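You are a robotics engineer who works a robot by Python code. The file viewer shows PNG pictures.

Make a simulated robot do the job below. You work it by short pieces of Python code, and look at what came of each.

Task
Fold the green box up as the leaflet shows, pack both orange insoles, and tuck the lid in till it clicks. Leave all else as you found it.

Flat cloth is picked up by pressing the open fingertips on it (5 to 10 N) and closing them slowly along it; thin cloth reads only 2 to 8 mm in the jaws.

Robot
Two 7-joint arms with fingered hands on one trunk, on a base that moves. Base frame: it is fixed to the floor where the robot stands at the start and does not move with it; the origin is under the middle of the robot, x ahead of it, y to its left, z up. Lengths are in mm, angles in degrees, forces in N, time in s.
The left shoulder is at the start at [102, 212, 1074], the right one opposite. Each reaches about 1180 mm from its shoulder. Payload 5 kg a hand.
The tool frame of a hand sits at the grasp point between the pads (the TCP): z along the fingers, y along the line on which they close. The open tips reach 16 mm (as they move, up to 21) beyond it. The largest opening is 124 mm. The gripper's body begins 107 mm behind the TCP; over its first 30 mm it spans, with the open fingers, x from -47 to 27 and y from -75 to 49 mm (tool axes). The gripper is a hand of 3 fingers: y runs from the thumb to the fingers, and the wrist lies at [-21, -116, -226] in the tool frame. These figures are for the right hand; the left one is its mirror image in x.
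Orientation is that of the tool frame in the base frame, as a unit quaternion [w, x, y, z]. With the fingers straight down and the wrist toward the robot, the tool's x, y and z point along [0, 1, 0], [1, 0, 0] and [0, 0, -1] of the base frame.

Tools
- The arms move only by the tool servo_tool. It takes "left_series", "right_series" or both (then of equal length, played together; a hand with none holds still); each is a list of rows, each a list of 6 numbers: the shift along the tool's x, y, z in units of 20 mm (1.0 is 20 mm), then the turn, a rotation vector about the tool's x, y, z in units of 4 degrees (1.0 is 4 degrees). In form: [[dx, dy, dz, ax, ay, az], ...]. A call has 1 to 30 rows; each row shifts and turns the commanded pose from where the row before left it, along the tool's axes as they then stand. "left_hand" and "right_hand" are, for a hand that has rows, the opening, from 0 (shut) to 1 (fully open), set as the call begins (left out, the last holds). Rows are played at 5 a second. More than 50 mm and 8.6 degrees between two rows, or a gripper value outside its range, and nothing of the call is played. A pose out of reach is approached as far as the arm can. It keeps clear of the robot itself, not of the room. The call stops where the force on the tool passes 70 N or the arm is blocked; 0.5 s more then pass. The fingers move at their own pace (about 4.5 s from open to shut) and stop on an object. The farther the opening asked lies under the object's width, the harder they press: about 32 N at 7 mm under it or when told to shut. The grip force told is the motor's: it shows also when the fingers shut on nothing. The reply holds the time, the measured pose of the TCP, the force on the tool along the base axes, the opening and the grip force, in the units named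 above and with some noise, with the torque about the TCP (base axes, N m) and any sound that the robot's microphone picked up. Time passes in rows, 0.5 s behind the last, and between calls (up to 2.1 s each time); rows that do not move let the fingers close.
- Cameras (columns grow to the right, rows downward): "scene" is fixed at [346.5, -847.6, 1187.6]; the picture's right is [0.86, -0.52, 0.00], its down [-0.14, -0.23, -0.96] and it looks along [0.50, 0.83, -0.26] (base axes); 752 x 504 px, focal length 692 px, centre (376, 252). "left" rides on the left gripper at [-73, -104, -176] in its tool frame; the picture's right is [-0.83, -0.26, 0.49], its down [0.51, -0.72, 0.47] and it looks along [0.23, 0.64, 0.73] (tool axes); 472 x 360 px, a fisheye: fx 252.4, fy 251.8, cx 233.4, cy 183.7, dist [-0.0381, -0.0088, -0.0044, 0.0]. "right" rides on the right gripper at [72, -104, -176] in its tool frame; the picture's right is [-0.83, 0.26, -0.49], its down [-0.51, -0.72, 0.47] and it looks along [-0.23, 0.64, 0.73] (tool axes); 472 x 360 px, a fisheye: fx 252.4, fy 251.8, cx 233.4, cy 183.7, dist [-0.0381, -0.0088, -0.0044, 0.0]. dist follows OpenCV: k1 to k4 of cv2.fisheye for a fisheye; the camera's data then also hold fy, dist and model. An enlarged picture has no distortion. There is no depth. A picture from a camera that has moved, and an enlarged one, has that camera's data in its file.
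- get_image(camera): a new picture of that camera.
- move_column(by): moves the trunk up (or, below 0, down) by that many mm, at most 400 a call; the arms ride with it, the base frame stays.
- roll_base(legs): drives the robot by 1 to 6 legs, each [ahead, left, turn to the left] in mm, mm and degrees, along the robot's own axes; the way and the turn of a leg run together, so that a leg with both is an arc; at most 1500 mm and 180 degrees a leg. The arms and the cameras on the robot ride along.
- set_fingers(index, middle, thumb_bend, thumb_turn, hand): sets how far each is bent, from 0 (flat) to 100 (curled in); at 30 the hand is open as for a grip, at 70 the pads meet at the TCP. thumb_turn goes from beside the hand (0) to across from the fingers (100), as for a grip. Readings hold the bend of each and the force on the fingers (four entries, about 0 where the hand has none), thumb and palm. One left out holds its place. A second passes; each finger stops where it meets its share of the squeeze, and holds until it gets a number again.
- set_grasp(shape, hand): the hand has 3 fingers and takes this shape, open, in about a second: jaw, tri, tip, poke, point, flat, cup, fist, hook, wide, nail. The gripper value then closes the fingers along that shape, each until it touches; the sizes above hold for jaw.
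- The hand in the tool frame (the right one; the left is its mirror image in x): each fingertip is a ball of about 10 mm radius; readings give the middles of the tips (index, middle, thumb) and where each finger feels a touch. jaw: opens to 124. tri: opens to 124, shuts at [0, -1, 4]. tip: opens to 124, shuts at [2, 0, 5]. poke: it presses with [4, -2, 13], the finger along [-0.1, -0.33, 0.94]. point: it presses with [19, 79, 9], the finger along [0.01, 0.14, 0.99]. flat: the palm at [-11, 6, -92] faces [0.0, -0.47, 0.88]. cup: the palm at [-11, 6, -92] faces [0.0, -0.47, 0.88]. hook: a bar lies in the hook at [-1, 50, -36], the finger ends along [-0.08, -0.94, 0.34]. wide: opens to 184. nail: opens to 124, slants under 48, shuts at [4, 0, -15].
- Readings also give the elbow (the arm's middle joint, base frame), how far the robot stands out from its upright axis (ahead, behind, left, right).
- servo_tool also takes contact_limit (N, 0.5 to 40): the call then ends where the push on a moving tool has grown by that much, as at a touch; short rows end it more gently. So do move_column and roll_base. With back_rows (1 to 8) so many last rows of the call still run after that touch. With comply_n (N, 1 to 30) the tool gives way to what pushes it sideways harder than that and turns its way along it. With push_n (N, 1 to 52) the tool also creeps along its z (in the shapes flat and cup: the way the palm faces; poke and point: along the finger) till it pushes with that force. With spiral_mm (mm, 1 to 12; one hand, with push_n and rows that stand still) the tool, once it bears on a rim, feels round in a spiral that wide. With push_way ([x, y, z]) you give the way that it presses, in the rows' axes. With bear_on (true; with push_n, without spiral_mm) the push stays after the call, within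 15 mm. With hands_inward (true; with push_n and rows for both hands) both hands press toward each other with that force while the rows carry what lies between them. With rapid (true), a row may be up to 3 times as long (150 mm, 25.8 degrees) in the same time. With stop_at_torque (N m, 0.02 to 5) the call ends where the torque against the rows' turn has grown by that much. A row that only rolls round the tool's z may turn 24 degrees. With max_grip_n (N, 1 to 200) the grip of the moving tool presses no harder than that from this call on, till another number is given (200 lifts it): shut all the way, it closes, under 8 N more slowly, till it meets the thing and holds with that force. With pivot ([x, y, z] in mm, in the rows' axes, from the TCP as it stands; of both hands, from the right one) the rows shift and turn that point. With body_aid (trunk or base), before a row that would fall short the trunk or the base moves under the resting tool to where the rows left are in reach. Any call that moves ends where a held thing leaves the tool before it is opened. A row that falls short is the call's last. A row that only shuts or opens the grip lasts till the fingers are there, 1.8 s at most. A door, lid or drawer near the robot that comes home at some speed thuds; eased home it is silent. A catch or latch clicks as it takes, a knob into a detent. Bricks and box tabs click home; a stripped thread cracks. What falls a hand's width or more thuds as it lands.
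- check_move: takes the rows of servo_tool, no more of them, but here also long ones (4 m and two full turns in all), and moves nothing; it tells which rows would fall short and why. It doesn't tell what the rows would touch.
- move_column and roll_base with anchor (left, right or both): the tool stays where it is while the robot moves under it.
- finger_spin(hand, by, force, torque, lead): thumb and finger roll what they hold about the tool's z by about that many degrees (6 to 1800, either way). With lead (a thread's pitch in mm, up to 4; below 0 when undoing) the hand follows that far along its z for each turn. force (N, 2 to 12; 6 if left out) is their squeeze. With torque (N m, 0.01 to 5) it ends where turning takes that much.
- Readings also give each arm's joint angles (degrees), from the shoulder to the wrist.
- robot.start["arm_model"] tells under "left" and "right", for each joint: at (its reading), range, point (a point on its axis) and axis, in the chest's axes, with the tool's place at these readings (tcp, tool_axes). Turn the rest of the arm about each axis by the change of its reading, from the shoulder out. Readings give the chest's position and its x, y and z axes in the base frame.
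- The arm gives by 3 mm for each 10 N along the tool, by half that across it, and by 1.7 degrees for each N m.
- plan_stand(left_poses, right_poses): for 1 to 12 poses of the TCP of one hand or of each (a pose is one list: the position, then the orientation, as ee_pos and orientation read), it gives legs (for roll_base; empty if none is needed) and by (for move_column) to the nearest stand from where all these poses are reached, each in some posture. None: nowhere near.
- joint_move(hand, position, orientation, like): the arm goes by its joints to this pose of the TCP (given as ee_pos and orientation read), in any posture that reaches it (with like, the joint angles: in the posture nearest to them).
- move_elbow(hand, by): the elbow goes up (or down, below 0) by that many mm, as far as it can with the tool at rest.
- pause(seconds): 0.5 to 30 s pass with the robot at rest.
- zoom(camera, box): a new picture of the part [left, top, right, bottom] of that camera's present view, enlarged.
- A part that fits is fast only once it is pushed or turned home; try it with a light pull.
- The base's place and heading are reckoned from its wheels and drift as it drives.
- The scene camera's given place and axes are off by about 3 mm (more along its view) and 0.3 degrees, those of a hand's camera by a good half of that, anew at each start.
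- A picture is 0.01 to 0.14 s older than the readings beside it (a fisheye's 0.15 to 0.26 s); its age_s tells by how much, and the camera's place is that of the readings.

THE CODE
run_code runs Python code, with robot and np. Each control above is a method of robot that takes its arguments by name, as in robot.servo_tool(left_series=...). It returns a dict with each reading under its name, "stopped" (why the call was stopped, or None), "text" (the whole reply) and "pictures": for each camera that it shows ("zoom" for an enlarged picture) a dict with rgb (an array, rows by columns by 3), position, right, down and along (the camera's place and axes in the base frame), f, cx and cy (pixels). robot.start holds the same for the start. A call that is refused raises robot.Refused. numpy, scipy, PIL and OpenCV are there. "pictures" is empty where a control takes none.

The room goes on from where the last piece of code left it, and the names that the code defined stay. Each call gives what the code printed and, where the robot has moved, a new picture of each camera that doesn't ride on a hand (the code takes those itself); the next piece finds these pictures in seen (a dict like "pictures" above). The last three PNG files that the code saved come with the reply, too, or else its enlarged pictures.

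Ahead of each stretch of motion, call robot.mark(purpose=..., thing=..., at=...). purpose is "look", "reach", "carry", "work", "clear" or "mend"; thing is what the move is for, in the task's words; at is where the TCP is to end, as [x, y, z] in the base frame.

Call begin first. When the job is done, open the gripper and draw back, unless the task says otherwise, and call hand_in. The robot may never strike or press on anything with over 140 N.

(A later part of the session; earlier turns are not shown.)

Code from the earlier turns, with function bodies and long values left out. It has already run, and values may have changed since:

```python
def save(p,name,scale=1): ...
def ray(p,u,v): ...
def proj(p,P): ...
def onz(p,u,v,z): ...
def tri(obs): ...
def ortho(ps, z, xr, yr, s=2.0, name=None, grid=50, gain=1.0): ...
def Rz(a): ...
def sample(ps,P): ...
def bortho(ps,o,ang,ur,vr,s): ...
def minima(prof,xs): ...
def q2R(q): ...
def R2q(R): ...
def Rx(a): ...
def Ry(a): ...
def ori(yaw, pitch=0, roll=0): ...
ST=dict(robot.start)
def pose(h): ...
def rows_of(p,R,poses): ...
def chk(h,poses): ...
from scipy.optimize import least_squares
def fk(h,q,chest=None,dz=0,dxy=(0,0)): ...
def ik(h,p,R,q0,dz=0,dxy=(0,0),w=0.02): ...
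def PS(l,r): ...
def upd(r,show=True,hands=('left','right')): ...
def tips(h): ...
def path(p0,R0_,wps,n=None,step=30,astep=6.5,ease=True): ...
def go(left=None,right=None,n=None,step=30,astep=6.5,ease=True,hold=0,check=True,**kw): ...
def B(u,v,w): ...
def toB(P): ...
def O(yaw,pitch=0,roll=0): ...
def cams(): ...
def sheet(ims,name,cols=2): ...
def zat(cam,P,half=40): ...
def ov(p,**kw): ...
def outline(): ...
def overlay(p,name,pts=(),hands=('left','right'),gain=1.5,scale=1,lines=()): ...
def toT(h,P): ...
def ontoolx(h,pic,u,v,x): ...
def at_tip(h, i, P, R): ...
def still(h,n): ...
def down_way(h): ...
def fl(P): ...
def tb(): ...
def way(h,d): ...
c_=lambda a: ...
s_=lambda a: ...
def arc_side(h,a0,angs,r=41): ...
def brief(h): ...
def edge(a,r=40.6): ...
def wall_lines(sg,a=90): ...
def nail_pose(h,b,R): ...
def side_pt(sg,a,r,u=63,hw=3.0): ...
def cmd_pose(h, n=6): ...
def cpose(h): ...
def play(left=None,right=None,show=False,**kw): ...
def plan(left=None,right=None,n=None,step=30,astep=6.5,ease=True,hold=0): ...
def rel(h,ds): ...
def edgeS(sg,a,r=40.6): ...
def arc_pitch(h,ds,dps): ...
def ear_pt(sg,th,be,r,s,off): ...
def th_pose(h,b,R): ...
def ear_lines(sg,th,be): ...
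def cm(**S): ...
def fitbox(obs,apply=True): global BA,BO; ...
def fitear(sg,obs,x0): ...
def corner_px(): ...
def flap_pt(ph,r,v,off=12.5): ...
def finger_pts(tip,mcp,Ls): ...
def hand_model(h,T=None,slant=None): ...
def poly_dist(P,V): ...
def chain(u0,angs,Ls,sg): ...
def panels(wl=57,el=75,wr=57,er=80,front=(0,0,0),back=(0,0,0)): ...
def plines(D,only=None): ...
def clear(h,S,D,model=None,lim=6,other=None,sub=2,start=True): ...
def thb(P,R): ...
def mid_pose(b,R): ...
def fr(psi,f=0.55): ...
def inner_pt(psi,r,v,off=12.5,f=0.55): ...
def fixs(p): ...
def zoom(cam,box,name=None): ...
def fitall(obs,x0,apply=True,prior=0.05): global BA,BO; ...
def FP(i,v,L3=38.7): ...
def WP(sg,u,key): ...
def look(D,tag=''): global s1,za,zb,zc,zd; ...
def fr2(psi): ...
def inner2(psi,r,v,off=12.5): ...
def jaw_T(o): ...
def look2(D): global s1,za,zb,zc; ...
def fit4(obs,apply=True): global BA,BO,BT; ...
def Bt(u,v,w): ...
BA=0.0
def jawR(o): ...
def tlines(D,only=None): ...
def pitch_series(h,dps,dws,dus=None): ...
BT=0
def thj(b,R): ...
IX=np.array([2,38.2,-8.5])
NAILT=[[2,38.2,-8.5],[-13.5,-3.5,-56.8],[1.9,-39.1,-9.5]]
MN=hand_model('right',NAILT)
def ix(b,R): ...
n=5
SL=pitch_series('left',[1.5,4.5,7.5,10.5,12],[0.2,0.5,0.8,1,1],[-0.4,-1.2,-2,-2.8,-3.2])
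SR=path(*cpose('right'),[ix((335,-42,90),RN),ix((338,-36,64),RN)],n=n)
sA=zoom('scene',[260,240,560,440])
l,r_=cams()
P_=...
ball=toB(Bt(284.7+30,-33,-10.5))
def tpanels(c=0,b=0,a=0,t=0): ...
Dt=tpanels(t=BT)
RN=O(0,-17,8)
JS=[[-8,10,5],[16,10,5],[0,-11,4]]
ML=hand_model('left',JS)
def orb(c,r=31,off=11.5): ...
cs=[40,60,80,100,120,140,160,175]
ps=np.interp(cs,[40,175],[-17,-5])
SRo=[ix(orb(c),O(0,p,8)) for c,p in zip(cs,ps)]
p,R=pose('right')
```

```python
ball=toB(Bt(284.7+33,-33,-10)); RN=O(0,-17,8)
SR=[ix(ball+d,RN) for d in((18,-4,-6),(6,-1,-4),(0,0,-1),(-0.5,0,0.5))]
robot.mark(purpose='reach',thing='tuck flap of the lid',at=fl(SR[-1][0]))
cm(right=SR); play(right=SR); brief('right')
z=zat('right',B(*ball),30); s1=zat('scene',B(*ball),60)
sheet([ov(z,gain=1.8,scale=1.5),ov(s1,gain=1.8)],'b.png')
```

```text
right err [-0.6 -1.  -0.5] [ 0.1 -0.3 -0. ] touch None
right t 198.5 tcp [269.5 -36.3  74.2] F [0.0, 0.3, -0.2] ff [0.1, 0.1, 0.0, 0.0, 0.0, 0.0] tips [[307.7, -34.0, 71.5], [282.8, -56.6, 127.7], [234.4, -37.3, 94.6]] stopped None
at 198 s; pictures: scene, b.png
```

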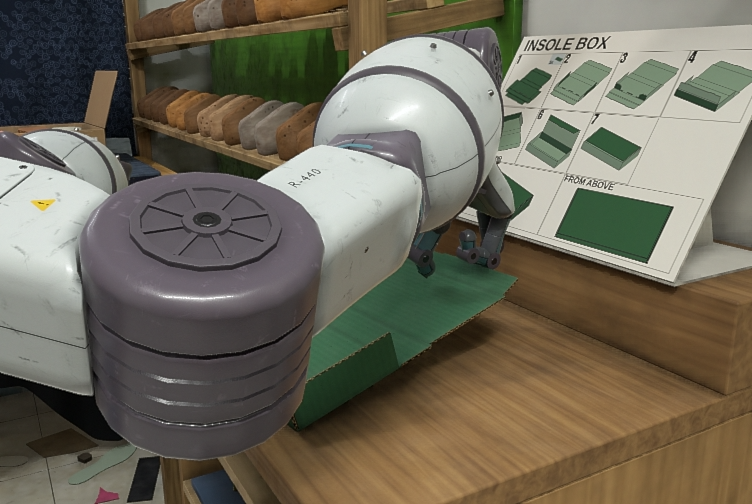

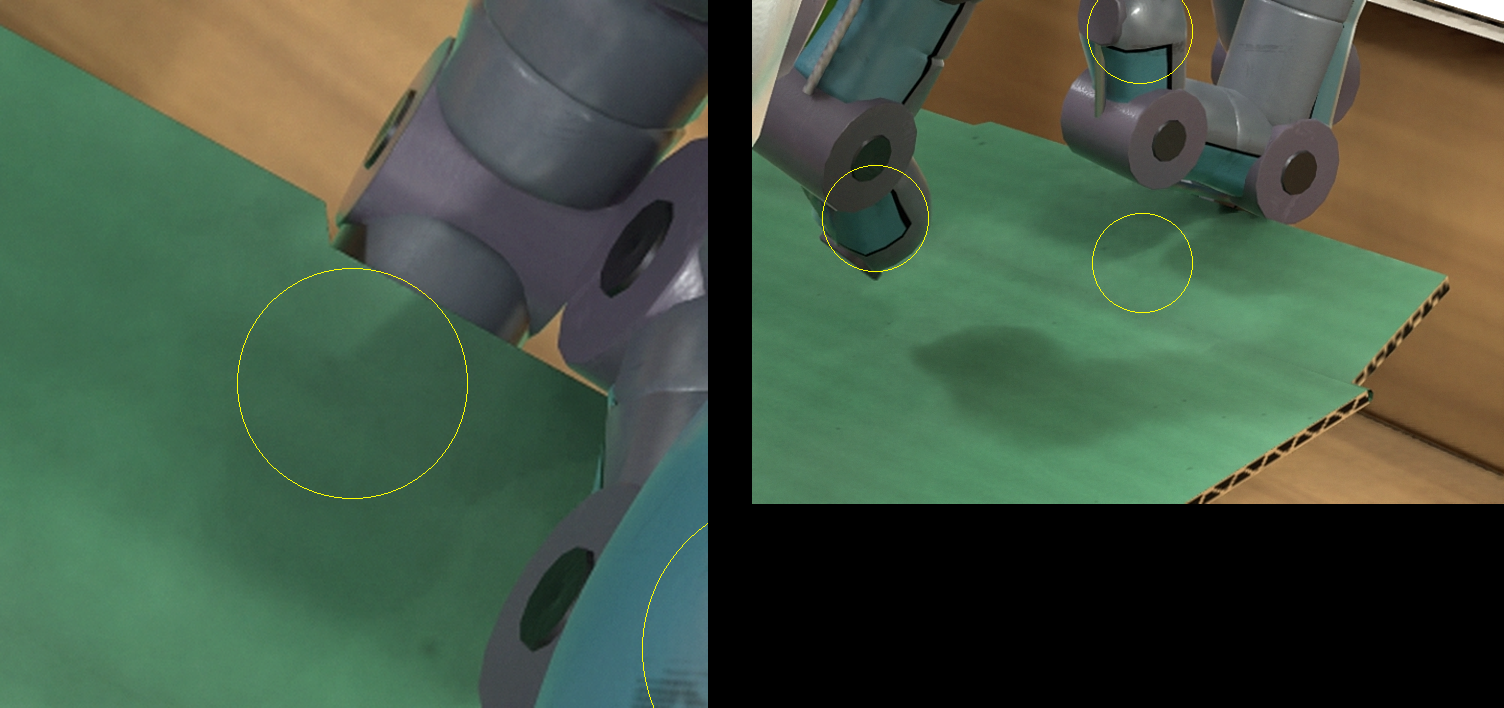

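```python
RL=O(0,10,-25); MID=np.array(JS[1],float)
def md(b,R): return (B(*b)-R@MID,R)
pl,Rl=cpose('left'); up=Rz(BA)@np.array([-s_(15),0,c_(15)])
S1=[(pl,Rl)]*3+[(pl+up*d,Rl) for d in(3,12,28,44)]
S2=path(*S1[-1],[(B(10,62,82),Rl),md((120,50,88),O(0,12,-14)),md((212,38,83),RL)],n=9)
clear('left',S1,Dt,model=hand_model('left',jaw_T(37)),lim=4,start=False)
clear('left',[S1[-1]]+S2,Dt,model=hand_model('left',jaw_T(37)),lim=6,start=False)
clear('left',S2[-3:],Dt,model=ML,lim=12,start=False)
cm(left=S1+S2)
```

```text
left 0 {'floor': ('middleN', -0.6), 'table': ('thumb3', 3.8)}
left 1 {'floor': ('middleN', -0.6), 'table': ('thumb3', 3.8)}
left 2 {'floor': ('middleN', -0.6), 'table': ('thumb3', 3.8)}
left 3 {'floor': ('middleN', 0.9)}
left 2 {'lid': ('middleN', 9.8)}
at 198 s; pictures: scene
```

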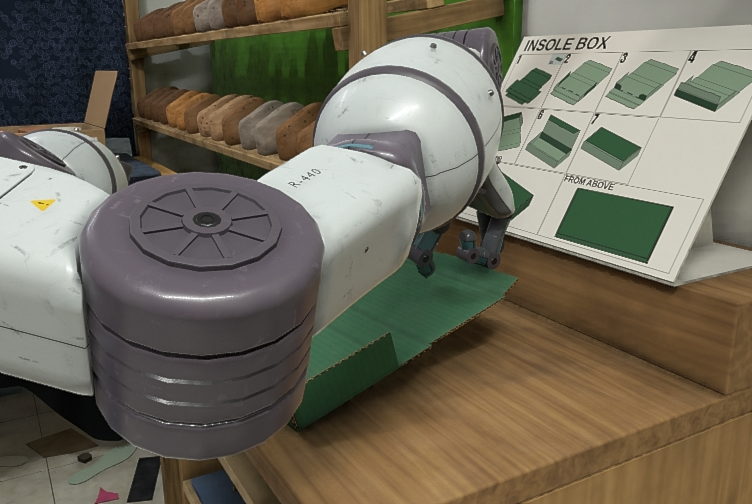

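```python
S1=[(pl+up*d,Rl) for d in(1,2,3,6,15,30,46)]
robot.mark(purpose='clear',thing='front wall of the green box',at=fl(S1[-1][0]))
play(left=S1,left_hand=0.27); brief('left')
s1=zoom('scene',[260,240,560,440]); overlay(s1,'a.png',scale=1.5,gain=1.8,lines=plines(Dt,('lid','flap','wallR')))
S2=path(*cpose('left'),[(B(10,62,82),Rl),md((120,50,88),O(0,12,-14)),md((212,38,82),RL)],n=9)
robot.mark(purpose='reach',thing='lid of the green box',at=fl(S2[-1][0]))
cm(left=S2); play(left=S2,left_hand=0.0); brief('left'); brief('right'); print(ST['left_fingertips'])
sA=zoom('scene',[260,240,560,440]); overlay(sA,'a.png',scale=2,gain=1.8,lines=plines(Dt,('lid','flap','wallR')))
l,r_=cams(); sheet([ov(l,gain=1.5,scale=2,lines=plines(Dt,('lid','flap','wallR'))),ov(r_,gain=1.5,scale=2)],'c.png')
```

```text
left err [-1.  -0.8  0.1] [-0.1 -0.2 -0. ] touch None
left t 200.2 tcp [-13.   64.3  67.4] F [-0.1, 0.0, 0.9] ff [0.0, 0.0, 0.1, 0.0, 0.1, 0.0] tips [[10.3, 50.0, 68.3], [16.0, 73.2, 69.9], [-38.5, 70.2, 56.7]] stopped None
left err [1.  0.4 0.5] [ 0.2 -0.   0.1] touch None
left t 202.5 tcp [202.3  25.1  92.2] F [-0.1, 0.1, 0.5] ff [0.0, 0.0, 0.0, 0.0, 0.1, 0.0] tips [[208.8, 15.5, 92.5], [206.2, 37.7, 82.6], [195.4, 24.9, 88.6]] stopped None
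right t 202.5 tcp [270.8 -36.5  72.7] F [0.4, -0.4, -0.6] ff [0.3, 0.1, 0.0, 0.0, 0.1, 0.0] tips [[309.0, -34.2, 69.8], [284.3, -56.8, 126.2], [235.7, -37.5, 93.3]] stopped None
[[-8.9, 5.8, 4.9], [15.4, 3.3, 4.1], [1.3, -7.3, 2.1]]
at 202 s; pictures: scene, a.png, c.png
```

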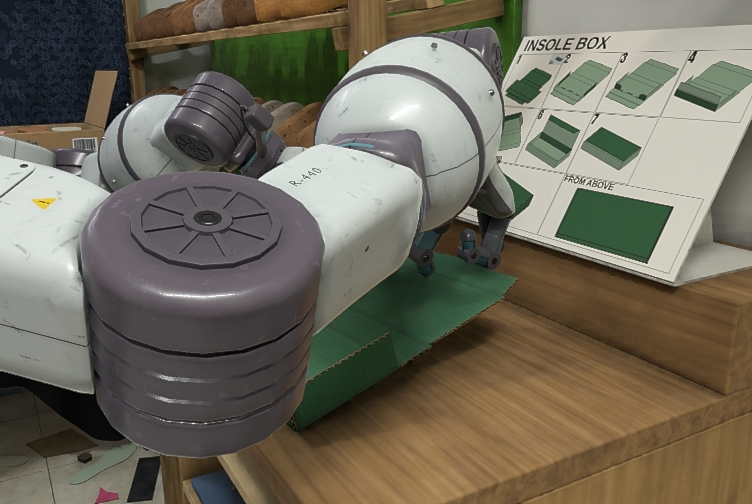

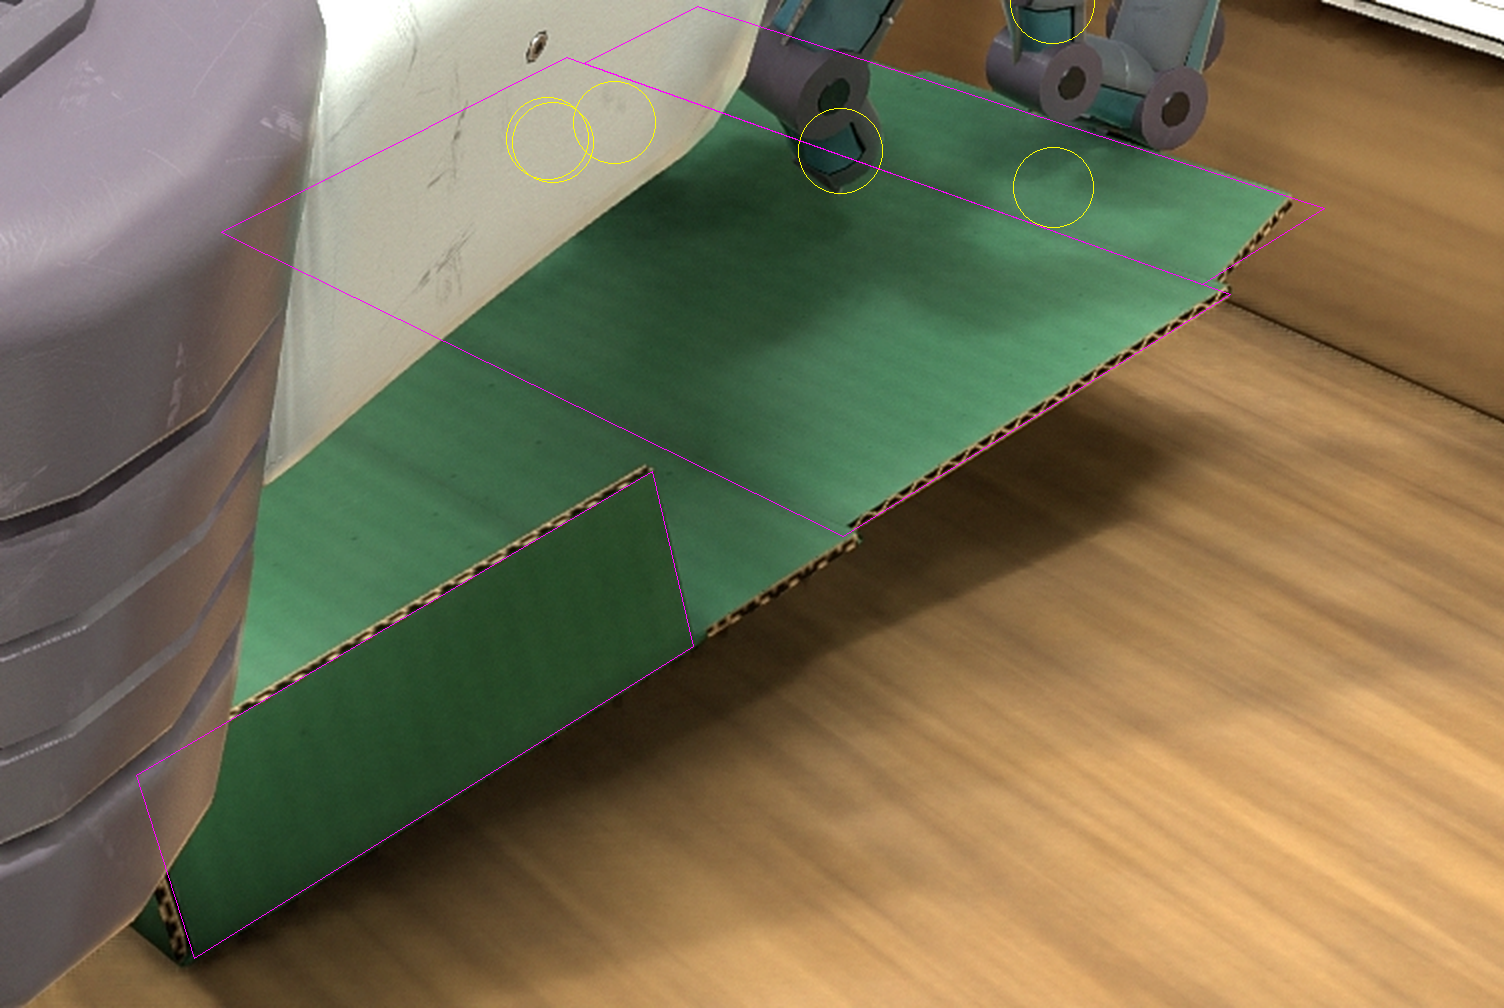

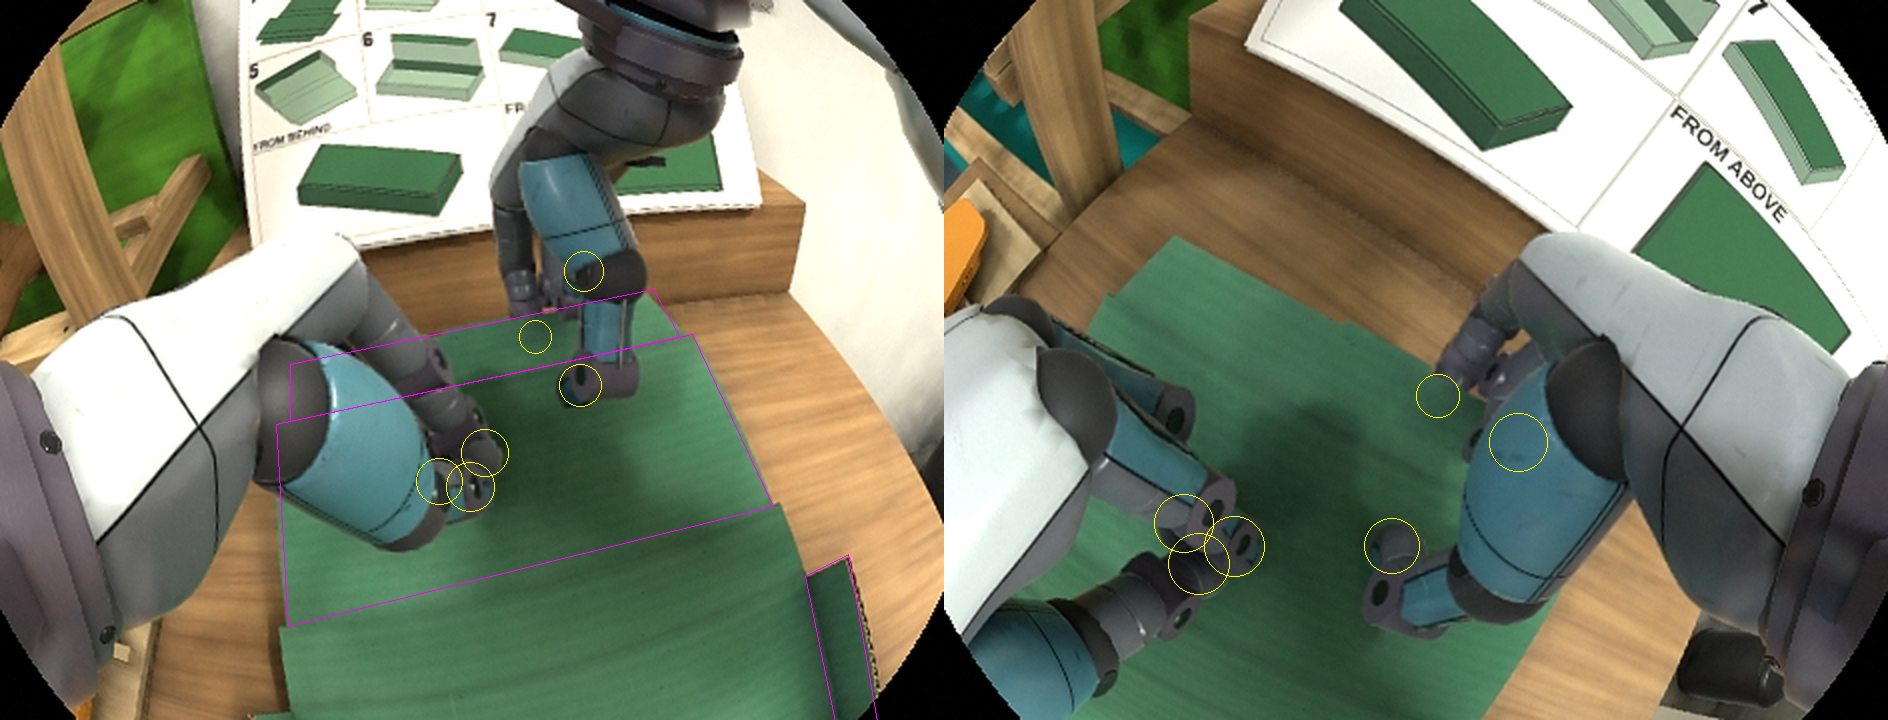

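```python
MID=np.array([15.4,3.3,4.1]); ML=hand_model('left')
SL=[md(b,RL) for b in((211,38,77),(213,38,70),(214,38,62),(215,38,54),(216,38,47),(217,38,42))]
robot.mark(purpose='work',thing='lid of the green box',at=fl(SL[-1][0]))
cm(left=SL); play(left=SL); brief('left'); brief('right')
Dt=tpanels(a=5,b=25)
sA=zoom('scene',[260,240,560,440]); overlay(sA,'a.png',scale=2,gain=1.8)
l,r_=cams(); sheet([ov(l,gain=1.5,scale=2),ov(r_,gain=1.5,scale=2)],'c.png')
```

```text
left err [2.5 1.9 2.4] [ 0.3 -0.3  0.2] touch [None, [19.2, -1.9, 11.7], None]
left t 204.2 tcp [215.7  27.2  54. ] F [0.1, 0.0, 7.6] ff [0.0, 7.5, 0.0, 0.0, 0.1, 0.0] tips [[222.3, 17.5, 54.3], [218.6, 39.9, 44.8], [206.7, 27.2, 50.4]] stopped None
right t 204.2 tcp [269.  -35.3  73.1] F [-0.2, 0.6, -5.1] ff [3.6, 0.0, 0.0, 0.0, 0.0, 0.1] tips [[308.8, -33.8, 69.5], [282.7, -55.5, 126.5], [234.0, -36.3, 93.8]] stopped None
at 204 s; pictures: scene, a.png, c.png
```

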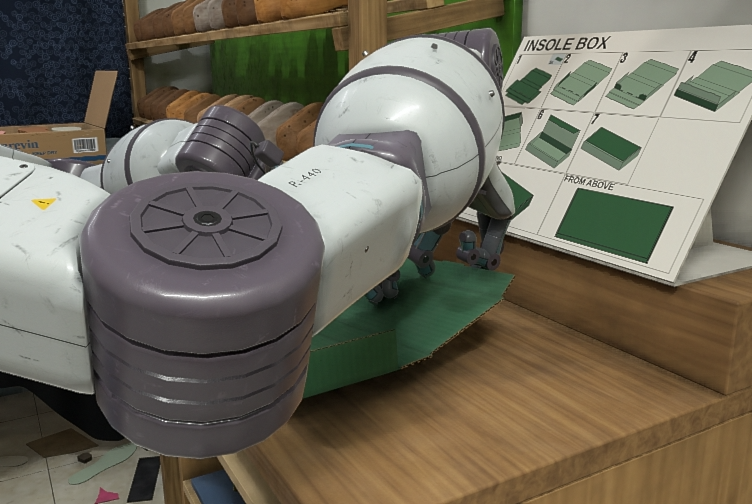

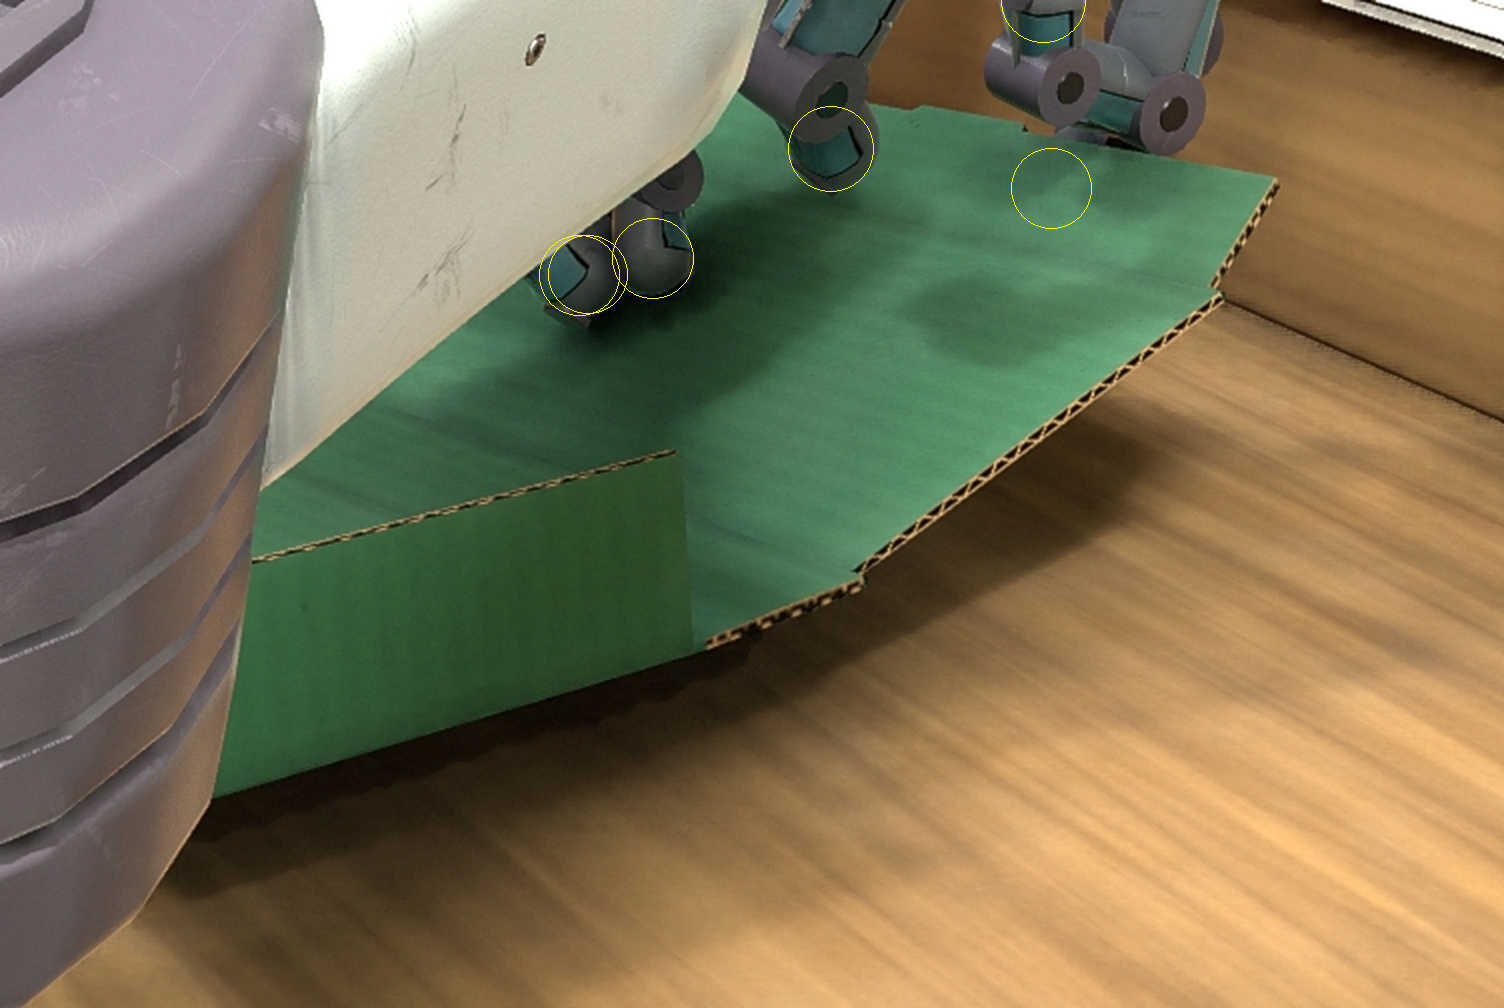

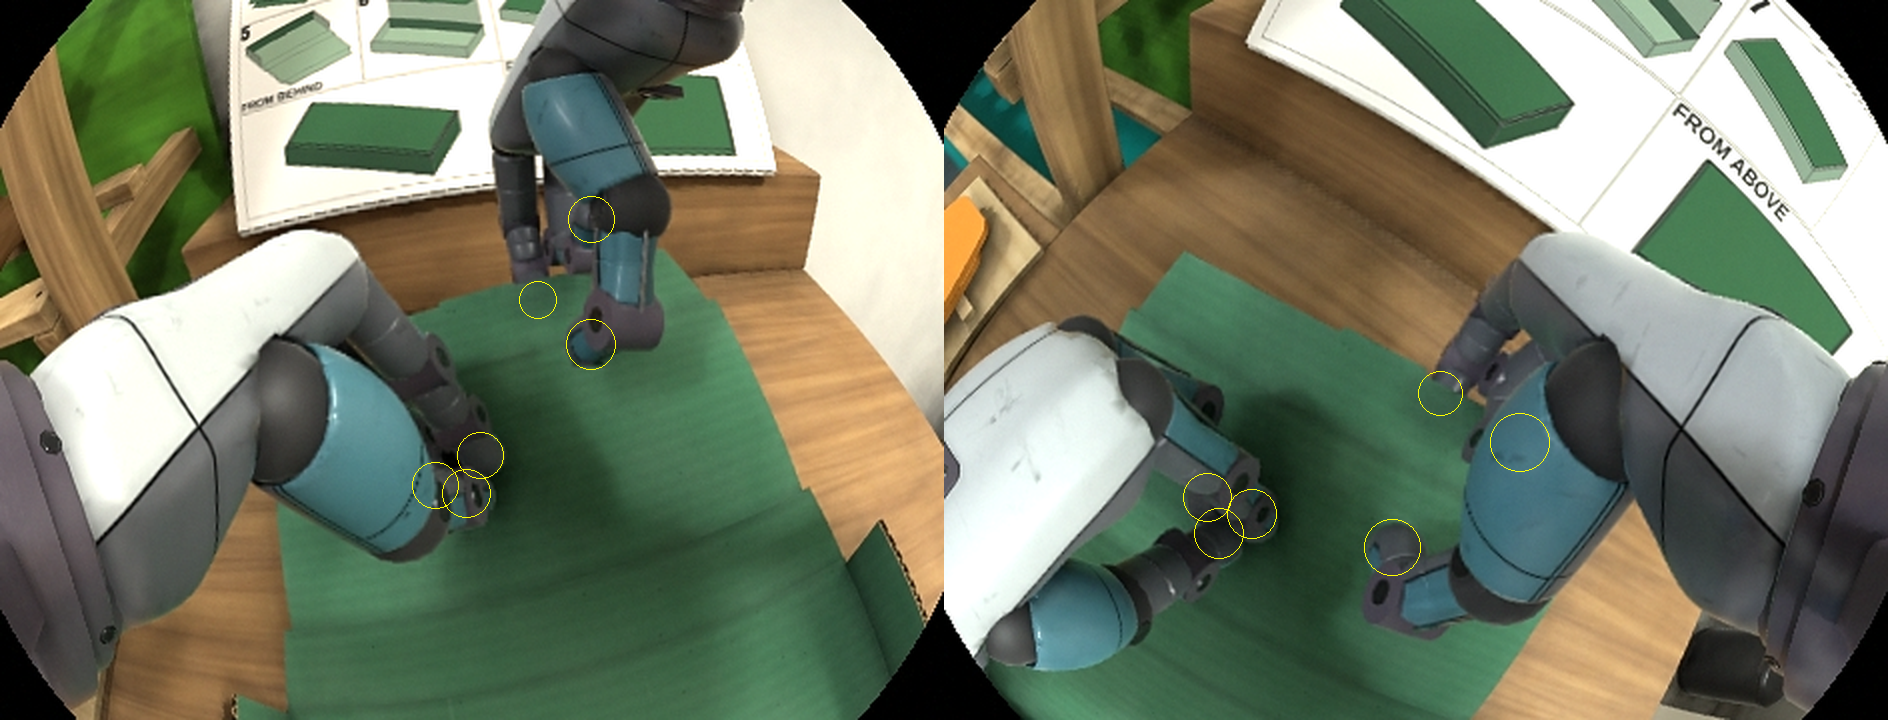

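```python
def fit6(obs,x0):
    def f(x):
        R=Rz(x[3])@Rx(x[5])@Ry(-x[4]); out=[]
        for p,u,v,b in obs:
            P=B(*(x[:3]+R@np.array(b,float))); o,d=ray(p,u,v); out+=list(np.cross(d,P-o))
        return out
    s=least_squares(f,x0); print('u,v,w,yaw,tilt,roll',s.x.round(1),np.linalg.norm(np.reshape(s.fun,(-1,3)),axis=1).round(1)); x=s.x
    return x[:3],Rz(x[3])@Rx(x[5])@Ry(-x[4]),x
o_,R_,x_=fit6([(sA,863/2,574/2,(0,-131.2,1.5)),(sA,1221/2,294/2,(116.7,-126.7,1.5)),(l,285/2,631/2,(0,131.2,1.5)),(l,809/2,488/2,(0,-131.2,1.5)),(l,718/2,299/2,(116.7,-126.7,1.5)),(r_,(1128-944)/2,310/2,(116.7,126.7,1.5))],[170,0,10,0,20,-5])
print('R index in lid frame',(R_.T@(toB(tips('right')[0])-o_)).round(1),'L mid',(R_.T@(toB(tips('left')[1])-o_)).round(1))
```

```text
u,v,w,yaw,tilt,roll [166.4  -2.3  21.4  -1.8  19.6  -6.1] [1.3 0.7 2.1 2.  1.7 2.5]
R index in lid frame [150.1 -32.   -5.7] L mid [57.3 41.1  9.2]
at 204 s; pictures: none, as the robot has not moved
```

```python
ts=np.array([.08,.24,.42,.6,.77,.92,1.0]); tl=np.array([.12,.3,.48,.65,.8,.93,1.0])
a0=toB(cpose('left')[0]+RL@MID); b0=toB(cpose('right')[0]+RN@IX); print(a0,b0)
a1=np.array([222,38,5.]); b1=np.array(orb(48,r=32))
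SL=[md(a0+(a1-a0)*t,RL) for t in tl]; SR=[ix(b0+(b1-b0)*t,O(0,-17+2*t,8)) for t in ts]
clear('right',SR,{},model=MN,other=SL); cm(left=SL,right=SR)
robot.mark(purpose='work',thing='tuck flap of the lid',at=fl(SR[-1][0]))
play(left=SL,right=SR); brief('left'); brief('right')
Dt=tpanels(c=48); LN=plines(Dt,('lid','flap','wallR'))
sA=zoom('scene',[260,240,560,440]); overlay(sA,'a.png',scale=2,gain=1.8,lines=LN)
l,r_=cams(); sheet([ov(l,gain=1.5,scale=2,lines=LN),ov(r_,gain=1.5,scale=2,lines=LN)],'c.png')
```

```text
[217.77139006  38.04780402  42.0433477 ] [308.89238076 -33.36413079  72.0786511 ]
right 7 {'table': ('indexN', 5.6)}
left err [ 0.  -0.7 10.1] [ 0.  -0.4  0.2] touch [None, [19.7, -3.6, 9.9], None]
right err [ 0.6 -0.9 -1.2] [-0.   0.4  0.1] touch [[2.4, 34.9, -13.2], None, None]
left t 206.1 tcp [218.   24.8  24.7] F [1.9, 0.9, 20.9] ff [0.1, 22.8, 0.0, 0.0, 0.0, 0.0] tips [[223.7, 16.0, 23.9], [220.1, 38.0, 17.8], [207.9, 24.7, 19.4]] stopped None
right t 206.1 tcp [276.  -36.1  17.8] F [5.3, -2.7, -5.7] ff [7.6, 0.0, 0.0, 0.0, 0.1, 0.0] tips [[315.8, -34.3, 15.8], [288.1, -56.4, 71.6], [240.4, -37.0, 37.4]] stopped None
at 206 s; pictures: scene, a.png, c.png
```

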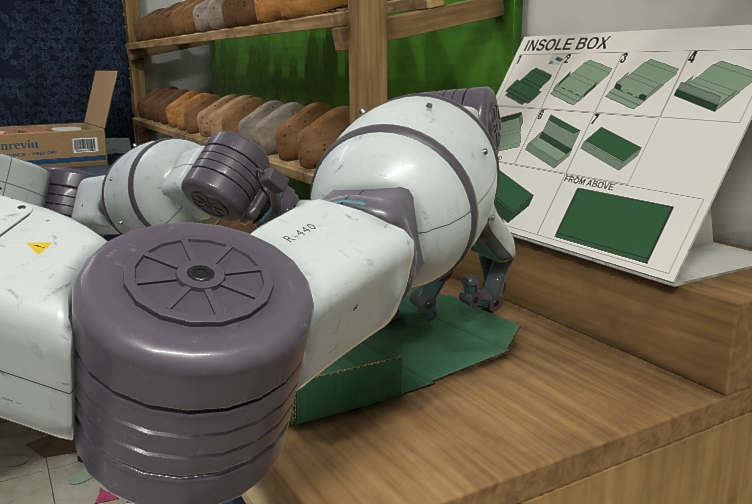

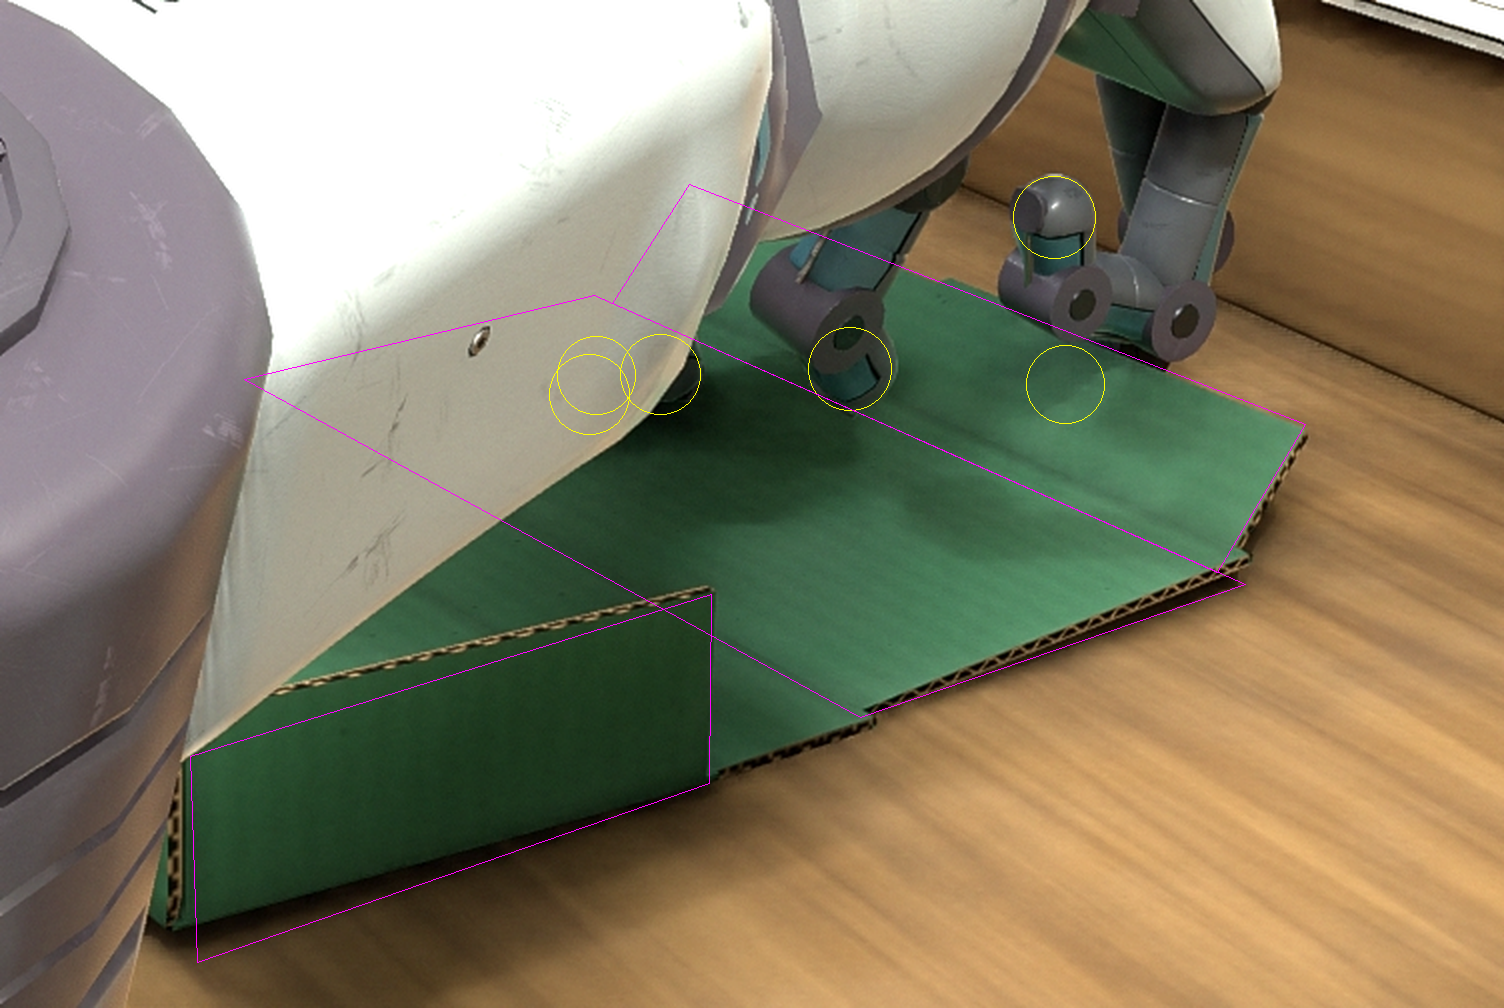

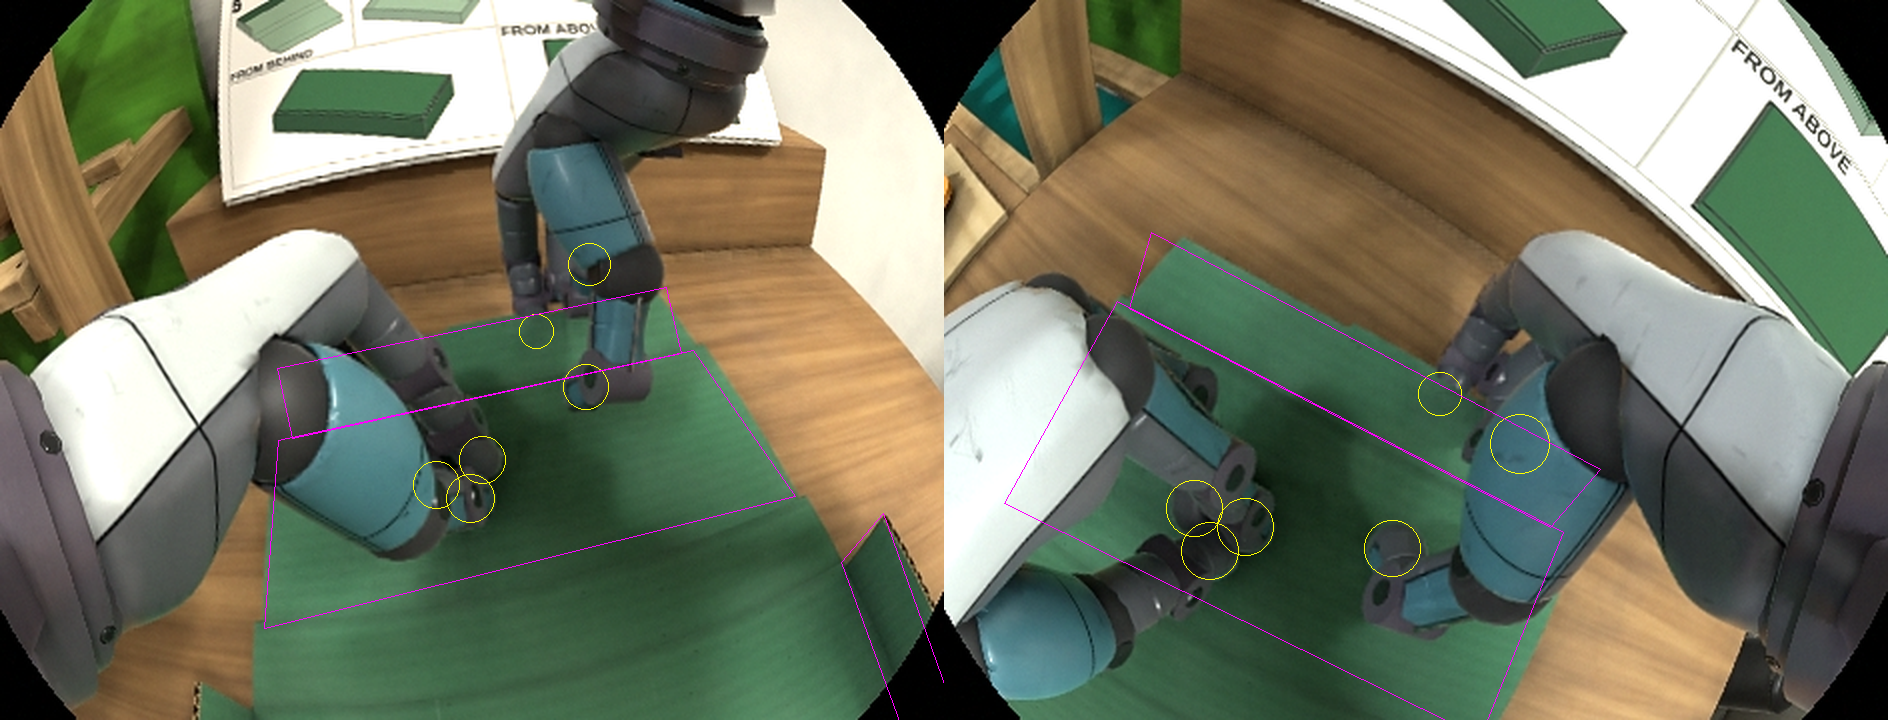

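```python
cs=[44,46,54,66,79,92,104,112]
SR=[ix(orb(c,r=31,off=np.interp(c,[44,60,90,140],[10,6.5,6.5,10])),O(0,np.interp(c,[44,175],[-15,-4]),8)) for c in cs]
SL=rel('left',[(0,0,-3),(0,0,-6)]+[(0,0,-6.5)]*6)
print([toB(p+R@IX).round(1).tolist() for p,R in SR])
clear('right',SR,{},model=MN,other=SL); cm(left=SL,right=SR)
play(left=SL,right=SR); brief('left'); brief('right')
Dt=tpanels(c=112); LN=plines(Dt,('lid','flap','wallR'))
sA=zoom('scene',[260,240,560,440]); overlay(sA,'a.png',scale=2,gain=1.8,lines=LN)
l,r_=cams(); sheet([ov(l,gain=1.5,scale=2,lines=LN),ov(r_,gain=1.5,scale=2,lines=LN)],'c.png')
```

```text
[[313.9, -33.0, 15.8], [313.1, -33.0, 17.2], [309.2, -33.0, 22.0], [303.2, -33.0, 27.2], [297.0, -33.0, 30.7], [290.3, -33.0, 32.7], [284.5, -33.0, 33.4], [280.5, -33.0, 33.3]]
right 1 {'table': ('indexN', 3.8)}
right 2 {'table': ('indexN', 4.5)}
left err [ 0.2 -1.  13.5] [ 0.5 -0.4 -0. ] touch [None, [17.5, -5.0, 5.6], None]
right err [ 1.9 -0.3  1.7] [-0.3 -0.3 -0.1] touch [[2.2, 30.4, -6.0], None, None]
left t 208.2 tcp [218.2  24.5  21.6] F [2.1, -1.9, 25.9] ff [0.0, 39.3, 0.0, 0.0, 0.0, 0.0] tips [[222.2, 15.8, 22.4], [217.1, 38.8, 15.6], [211.4, 23.8, 18.0]] stopped None
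right t 208.2 tcp [243.3 -35.1  32.5] F [6.2, 0.1, -1.2] ff [5.3, 0.0, 0.1, 0.0, 0.1, 0.1] tips [[281.4, -33.5, 35.7], [249.0, -55.2, 87.4], [205.8, -35.2, 48.1]] stopped None
at 208 s; pictures: scene, a.png, c.png
```

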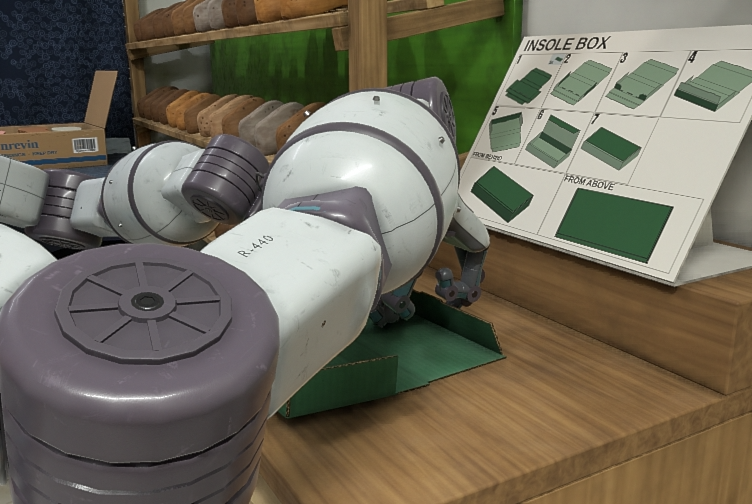

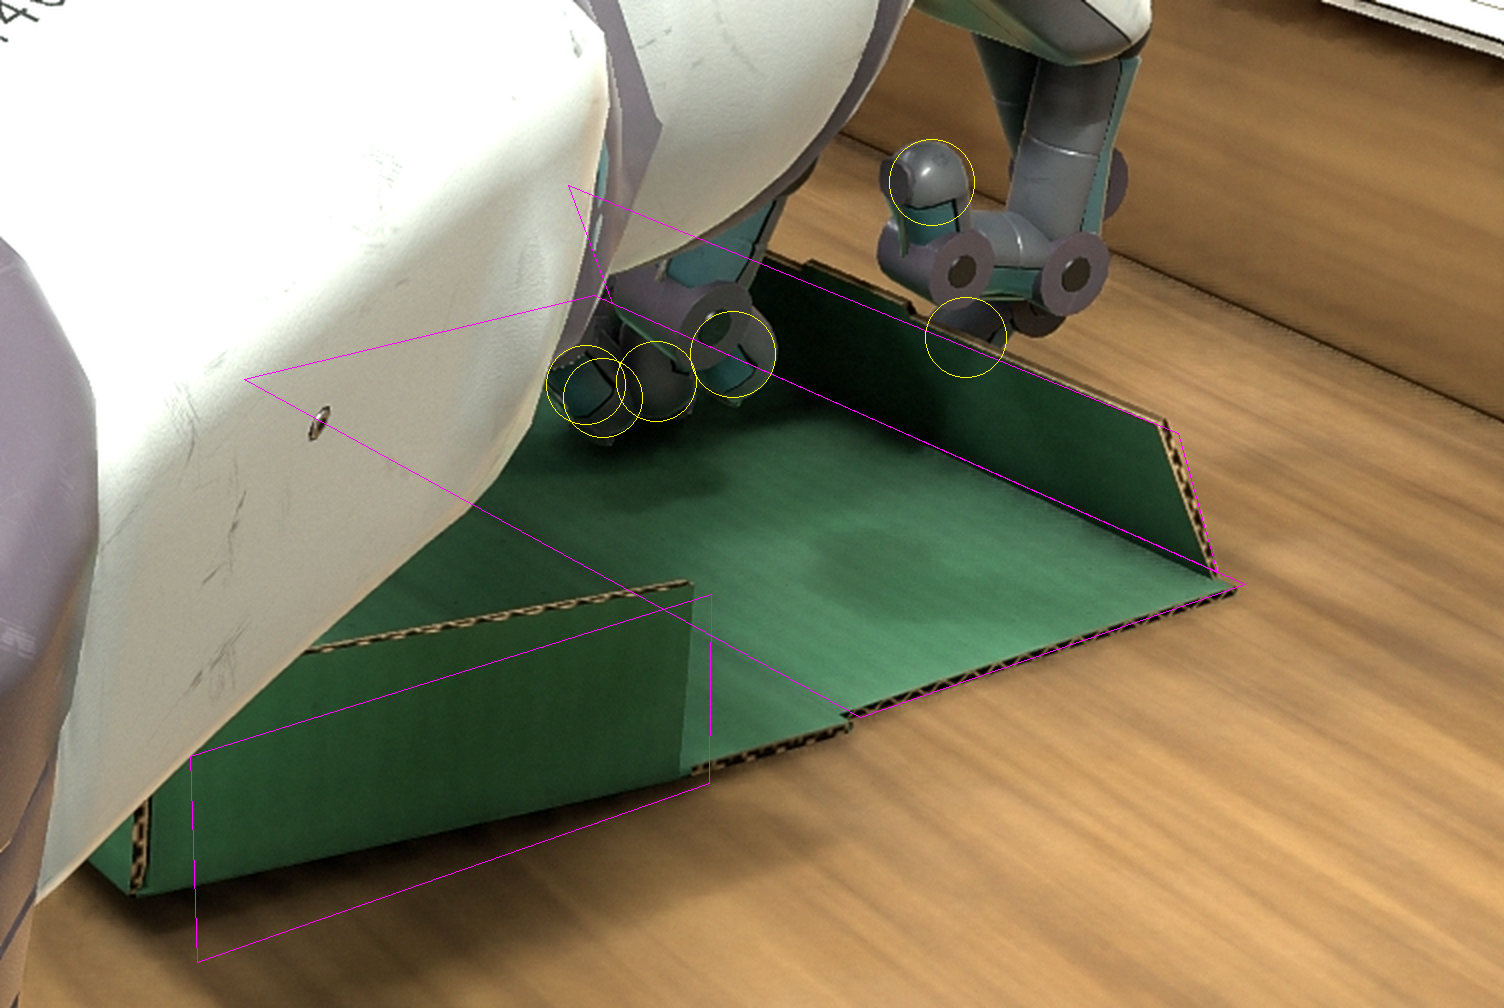

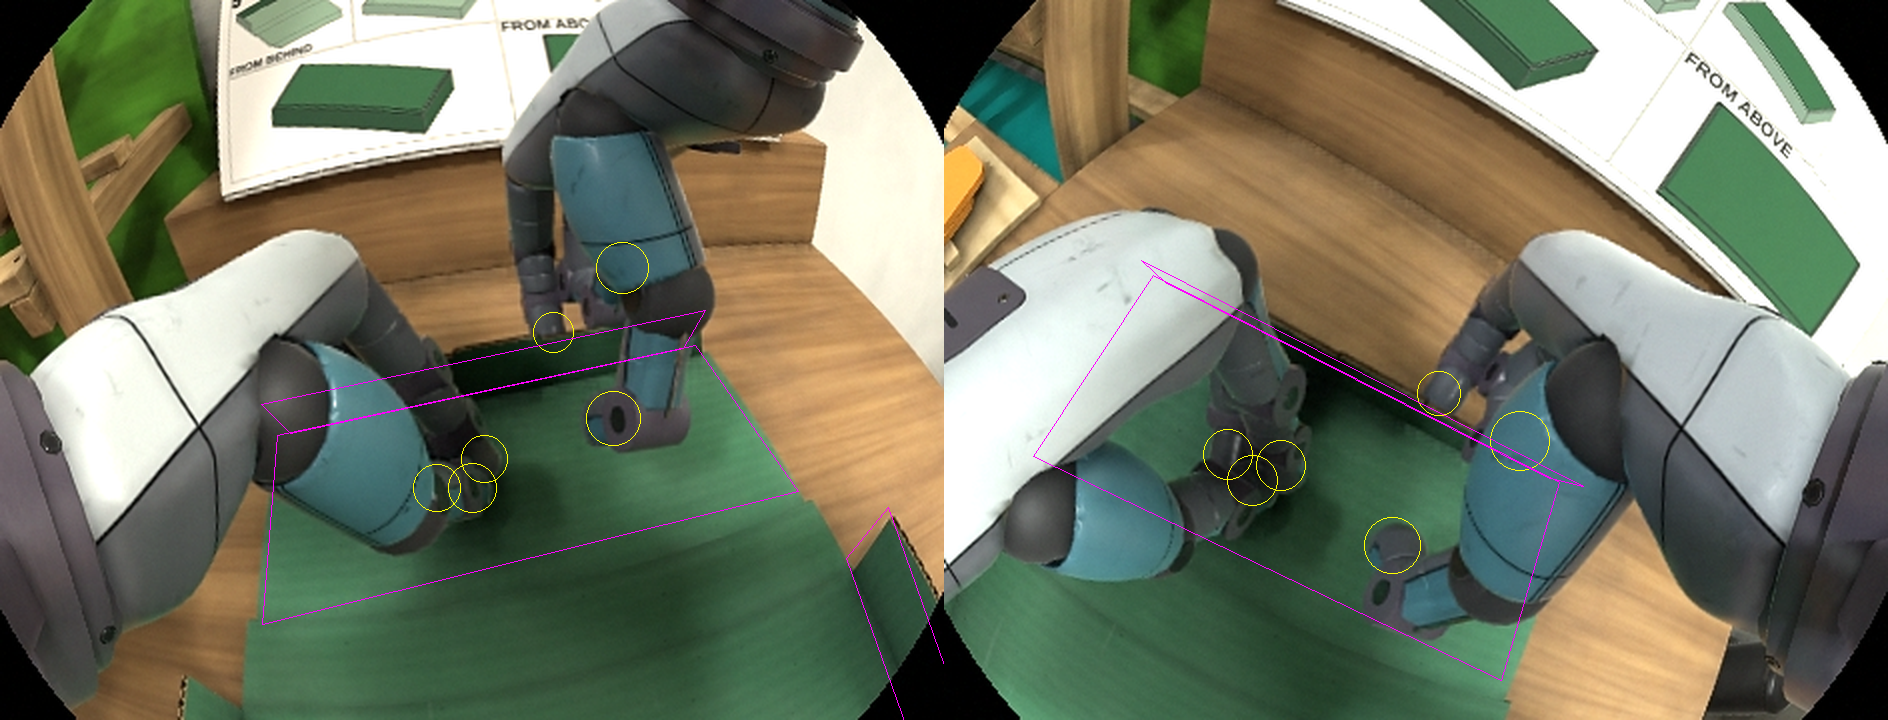

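```python
BO=B(-1.5,0,0)
cs=[118,130,143,156,168,175,175]
SR=[ix(orb(c,r=np.interp(c,[112,140],[30.5,29]),off=np.interp(c,[90,140,175],[6.5,9.5,9])),O(0,np.interp(c,[44,175],[-15,-4]),8)) for c in cs]
print([toB(p+R@IX).round(1).tolist() for p,R in SR])
clear('right',SR,{},model=MN); cm(right=SR)
play(right=SR); brief('left'); brief('right')
Dt=tpanels(c=175); LN=plines(Dt,('lid','flap','wallR'))
sA=zoom('scene',[260,240,560,440]); overlay(sA,'a.png',scale=2,gain=1.8,lines=LN)
l,r_=cams(); sheet([ov(l,gain=1.5,scale=2,lines=LN),ov(r_,gain=1.5,scale=2,lines=LN)],'c.png')
```

```text
[[277.8, -33.0, 32.0], [272.5, -33.0, 29.8], [267.2, -33.0, 26.5], [262.0, -33.0, 21.8], [258.2, -33.0, 16.4], [256.6, -33.0, 13.0], [256.6, -33.0, 13.0]]
right 5 {'table': ('indexN', 3.5), 'hand': ('cam', 15.3)}
right 6 {'table': ('indexN', 0.1), 'hand': ('cam', 11.2)}
right 7 {'table': ('indexN', 0.1), 'hand': ('cam', 11.2)}
right err [-0.7  0.1  4.1] [ 0.2 -0.2  0.3] touch [[-0.1, 30.8, 1.1], None, None]
left t 210.0 tcp [219.6  25.4  21.8] F [4.7, -6.4, 26.2] ff [0.0, 32.6, 0.1, 0.1, 0.0, 0.1] tips [[223.9, 16.1, 23.0], [219.2, 39.3, 14.5], [214.2, 25.1, 18.6]] stopped None
right t 210.0 tcp [217.2 -34.1  11.1] F [1.2, 1.1, 4.7] ff [5.5, 0.0, 0.0, 0.0, 0.0, 0.1] tips [[252.3, -33.3, 17.7], [217.8, -54.7, 66.1], [178.4, -34.1, 23.3]] stopped None
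at 210 s; pictures: scene, a.png, c.png
```

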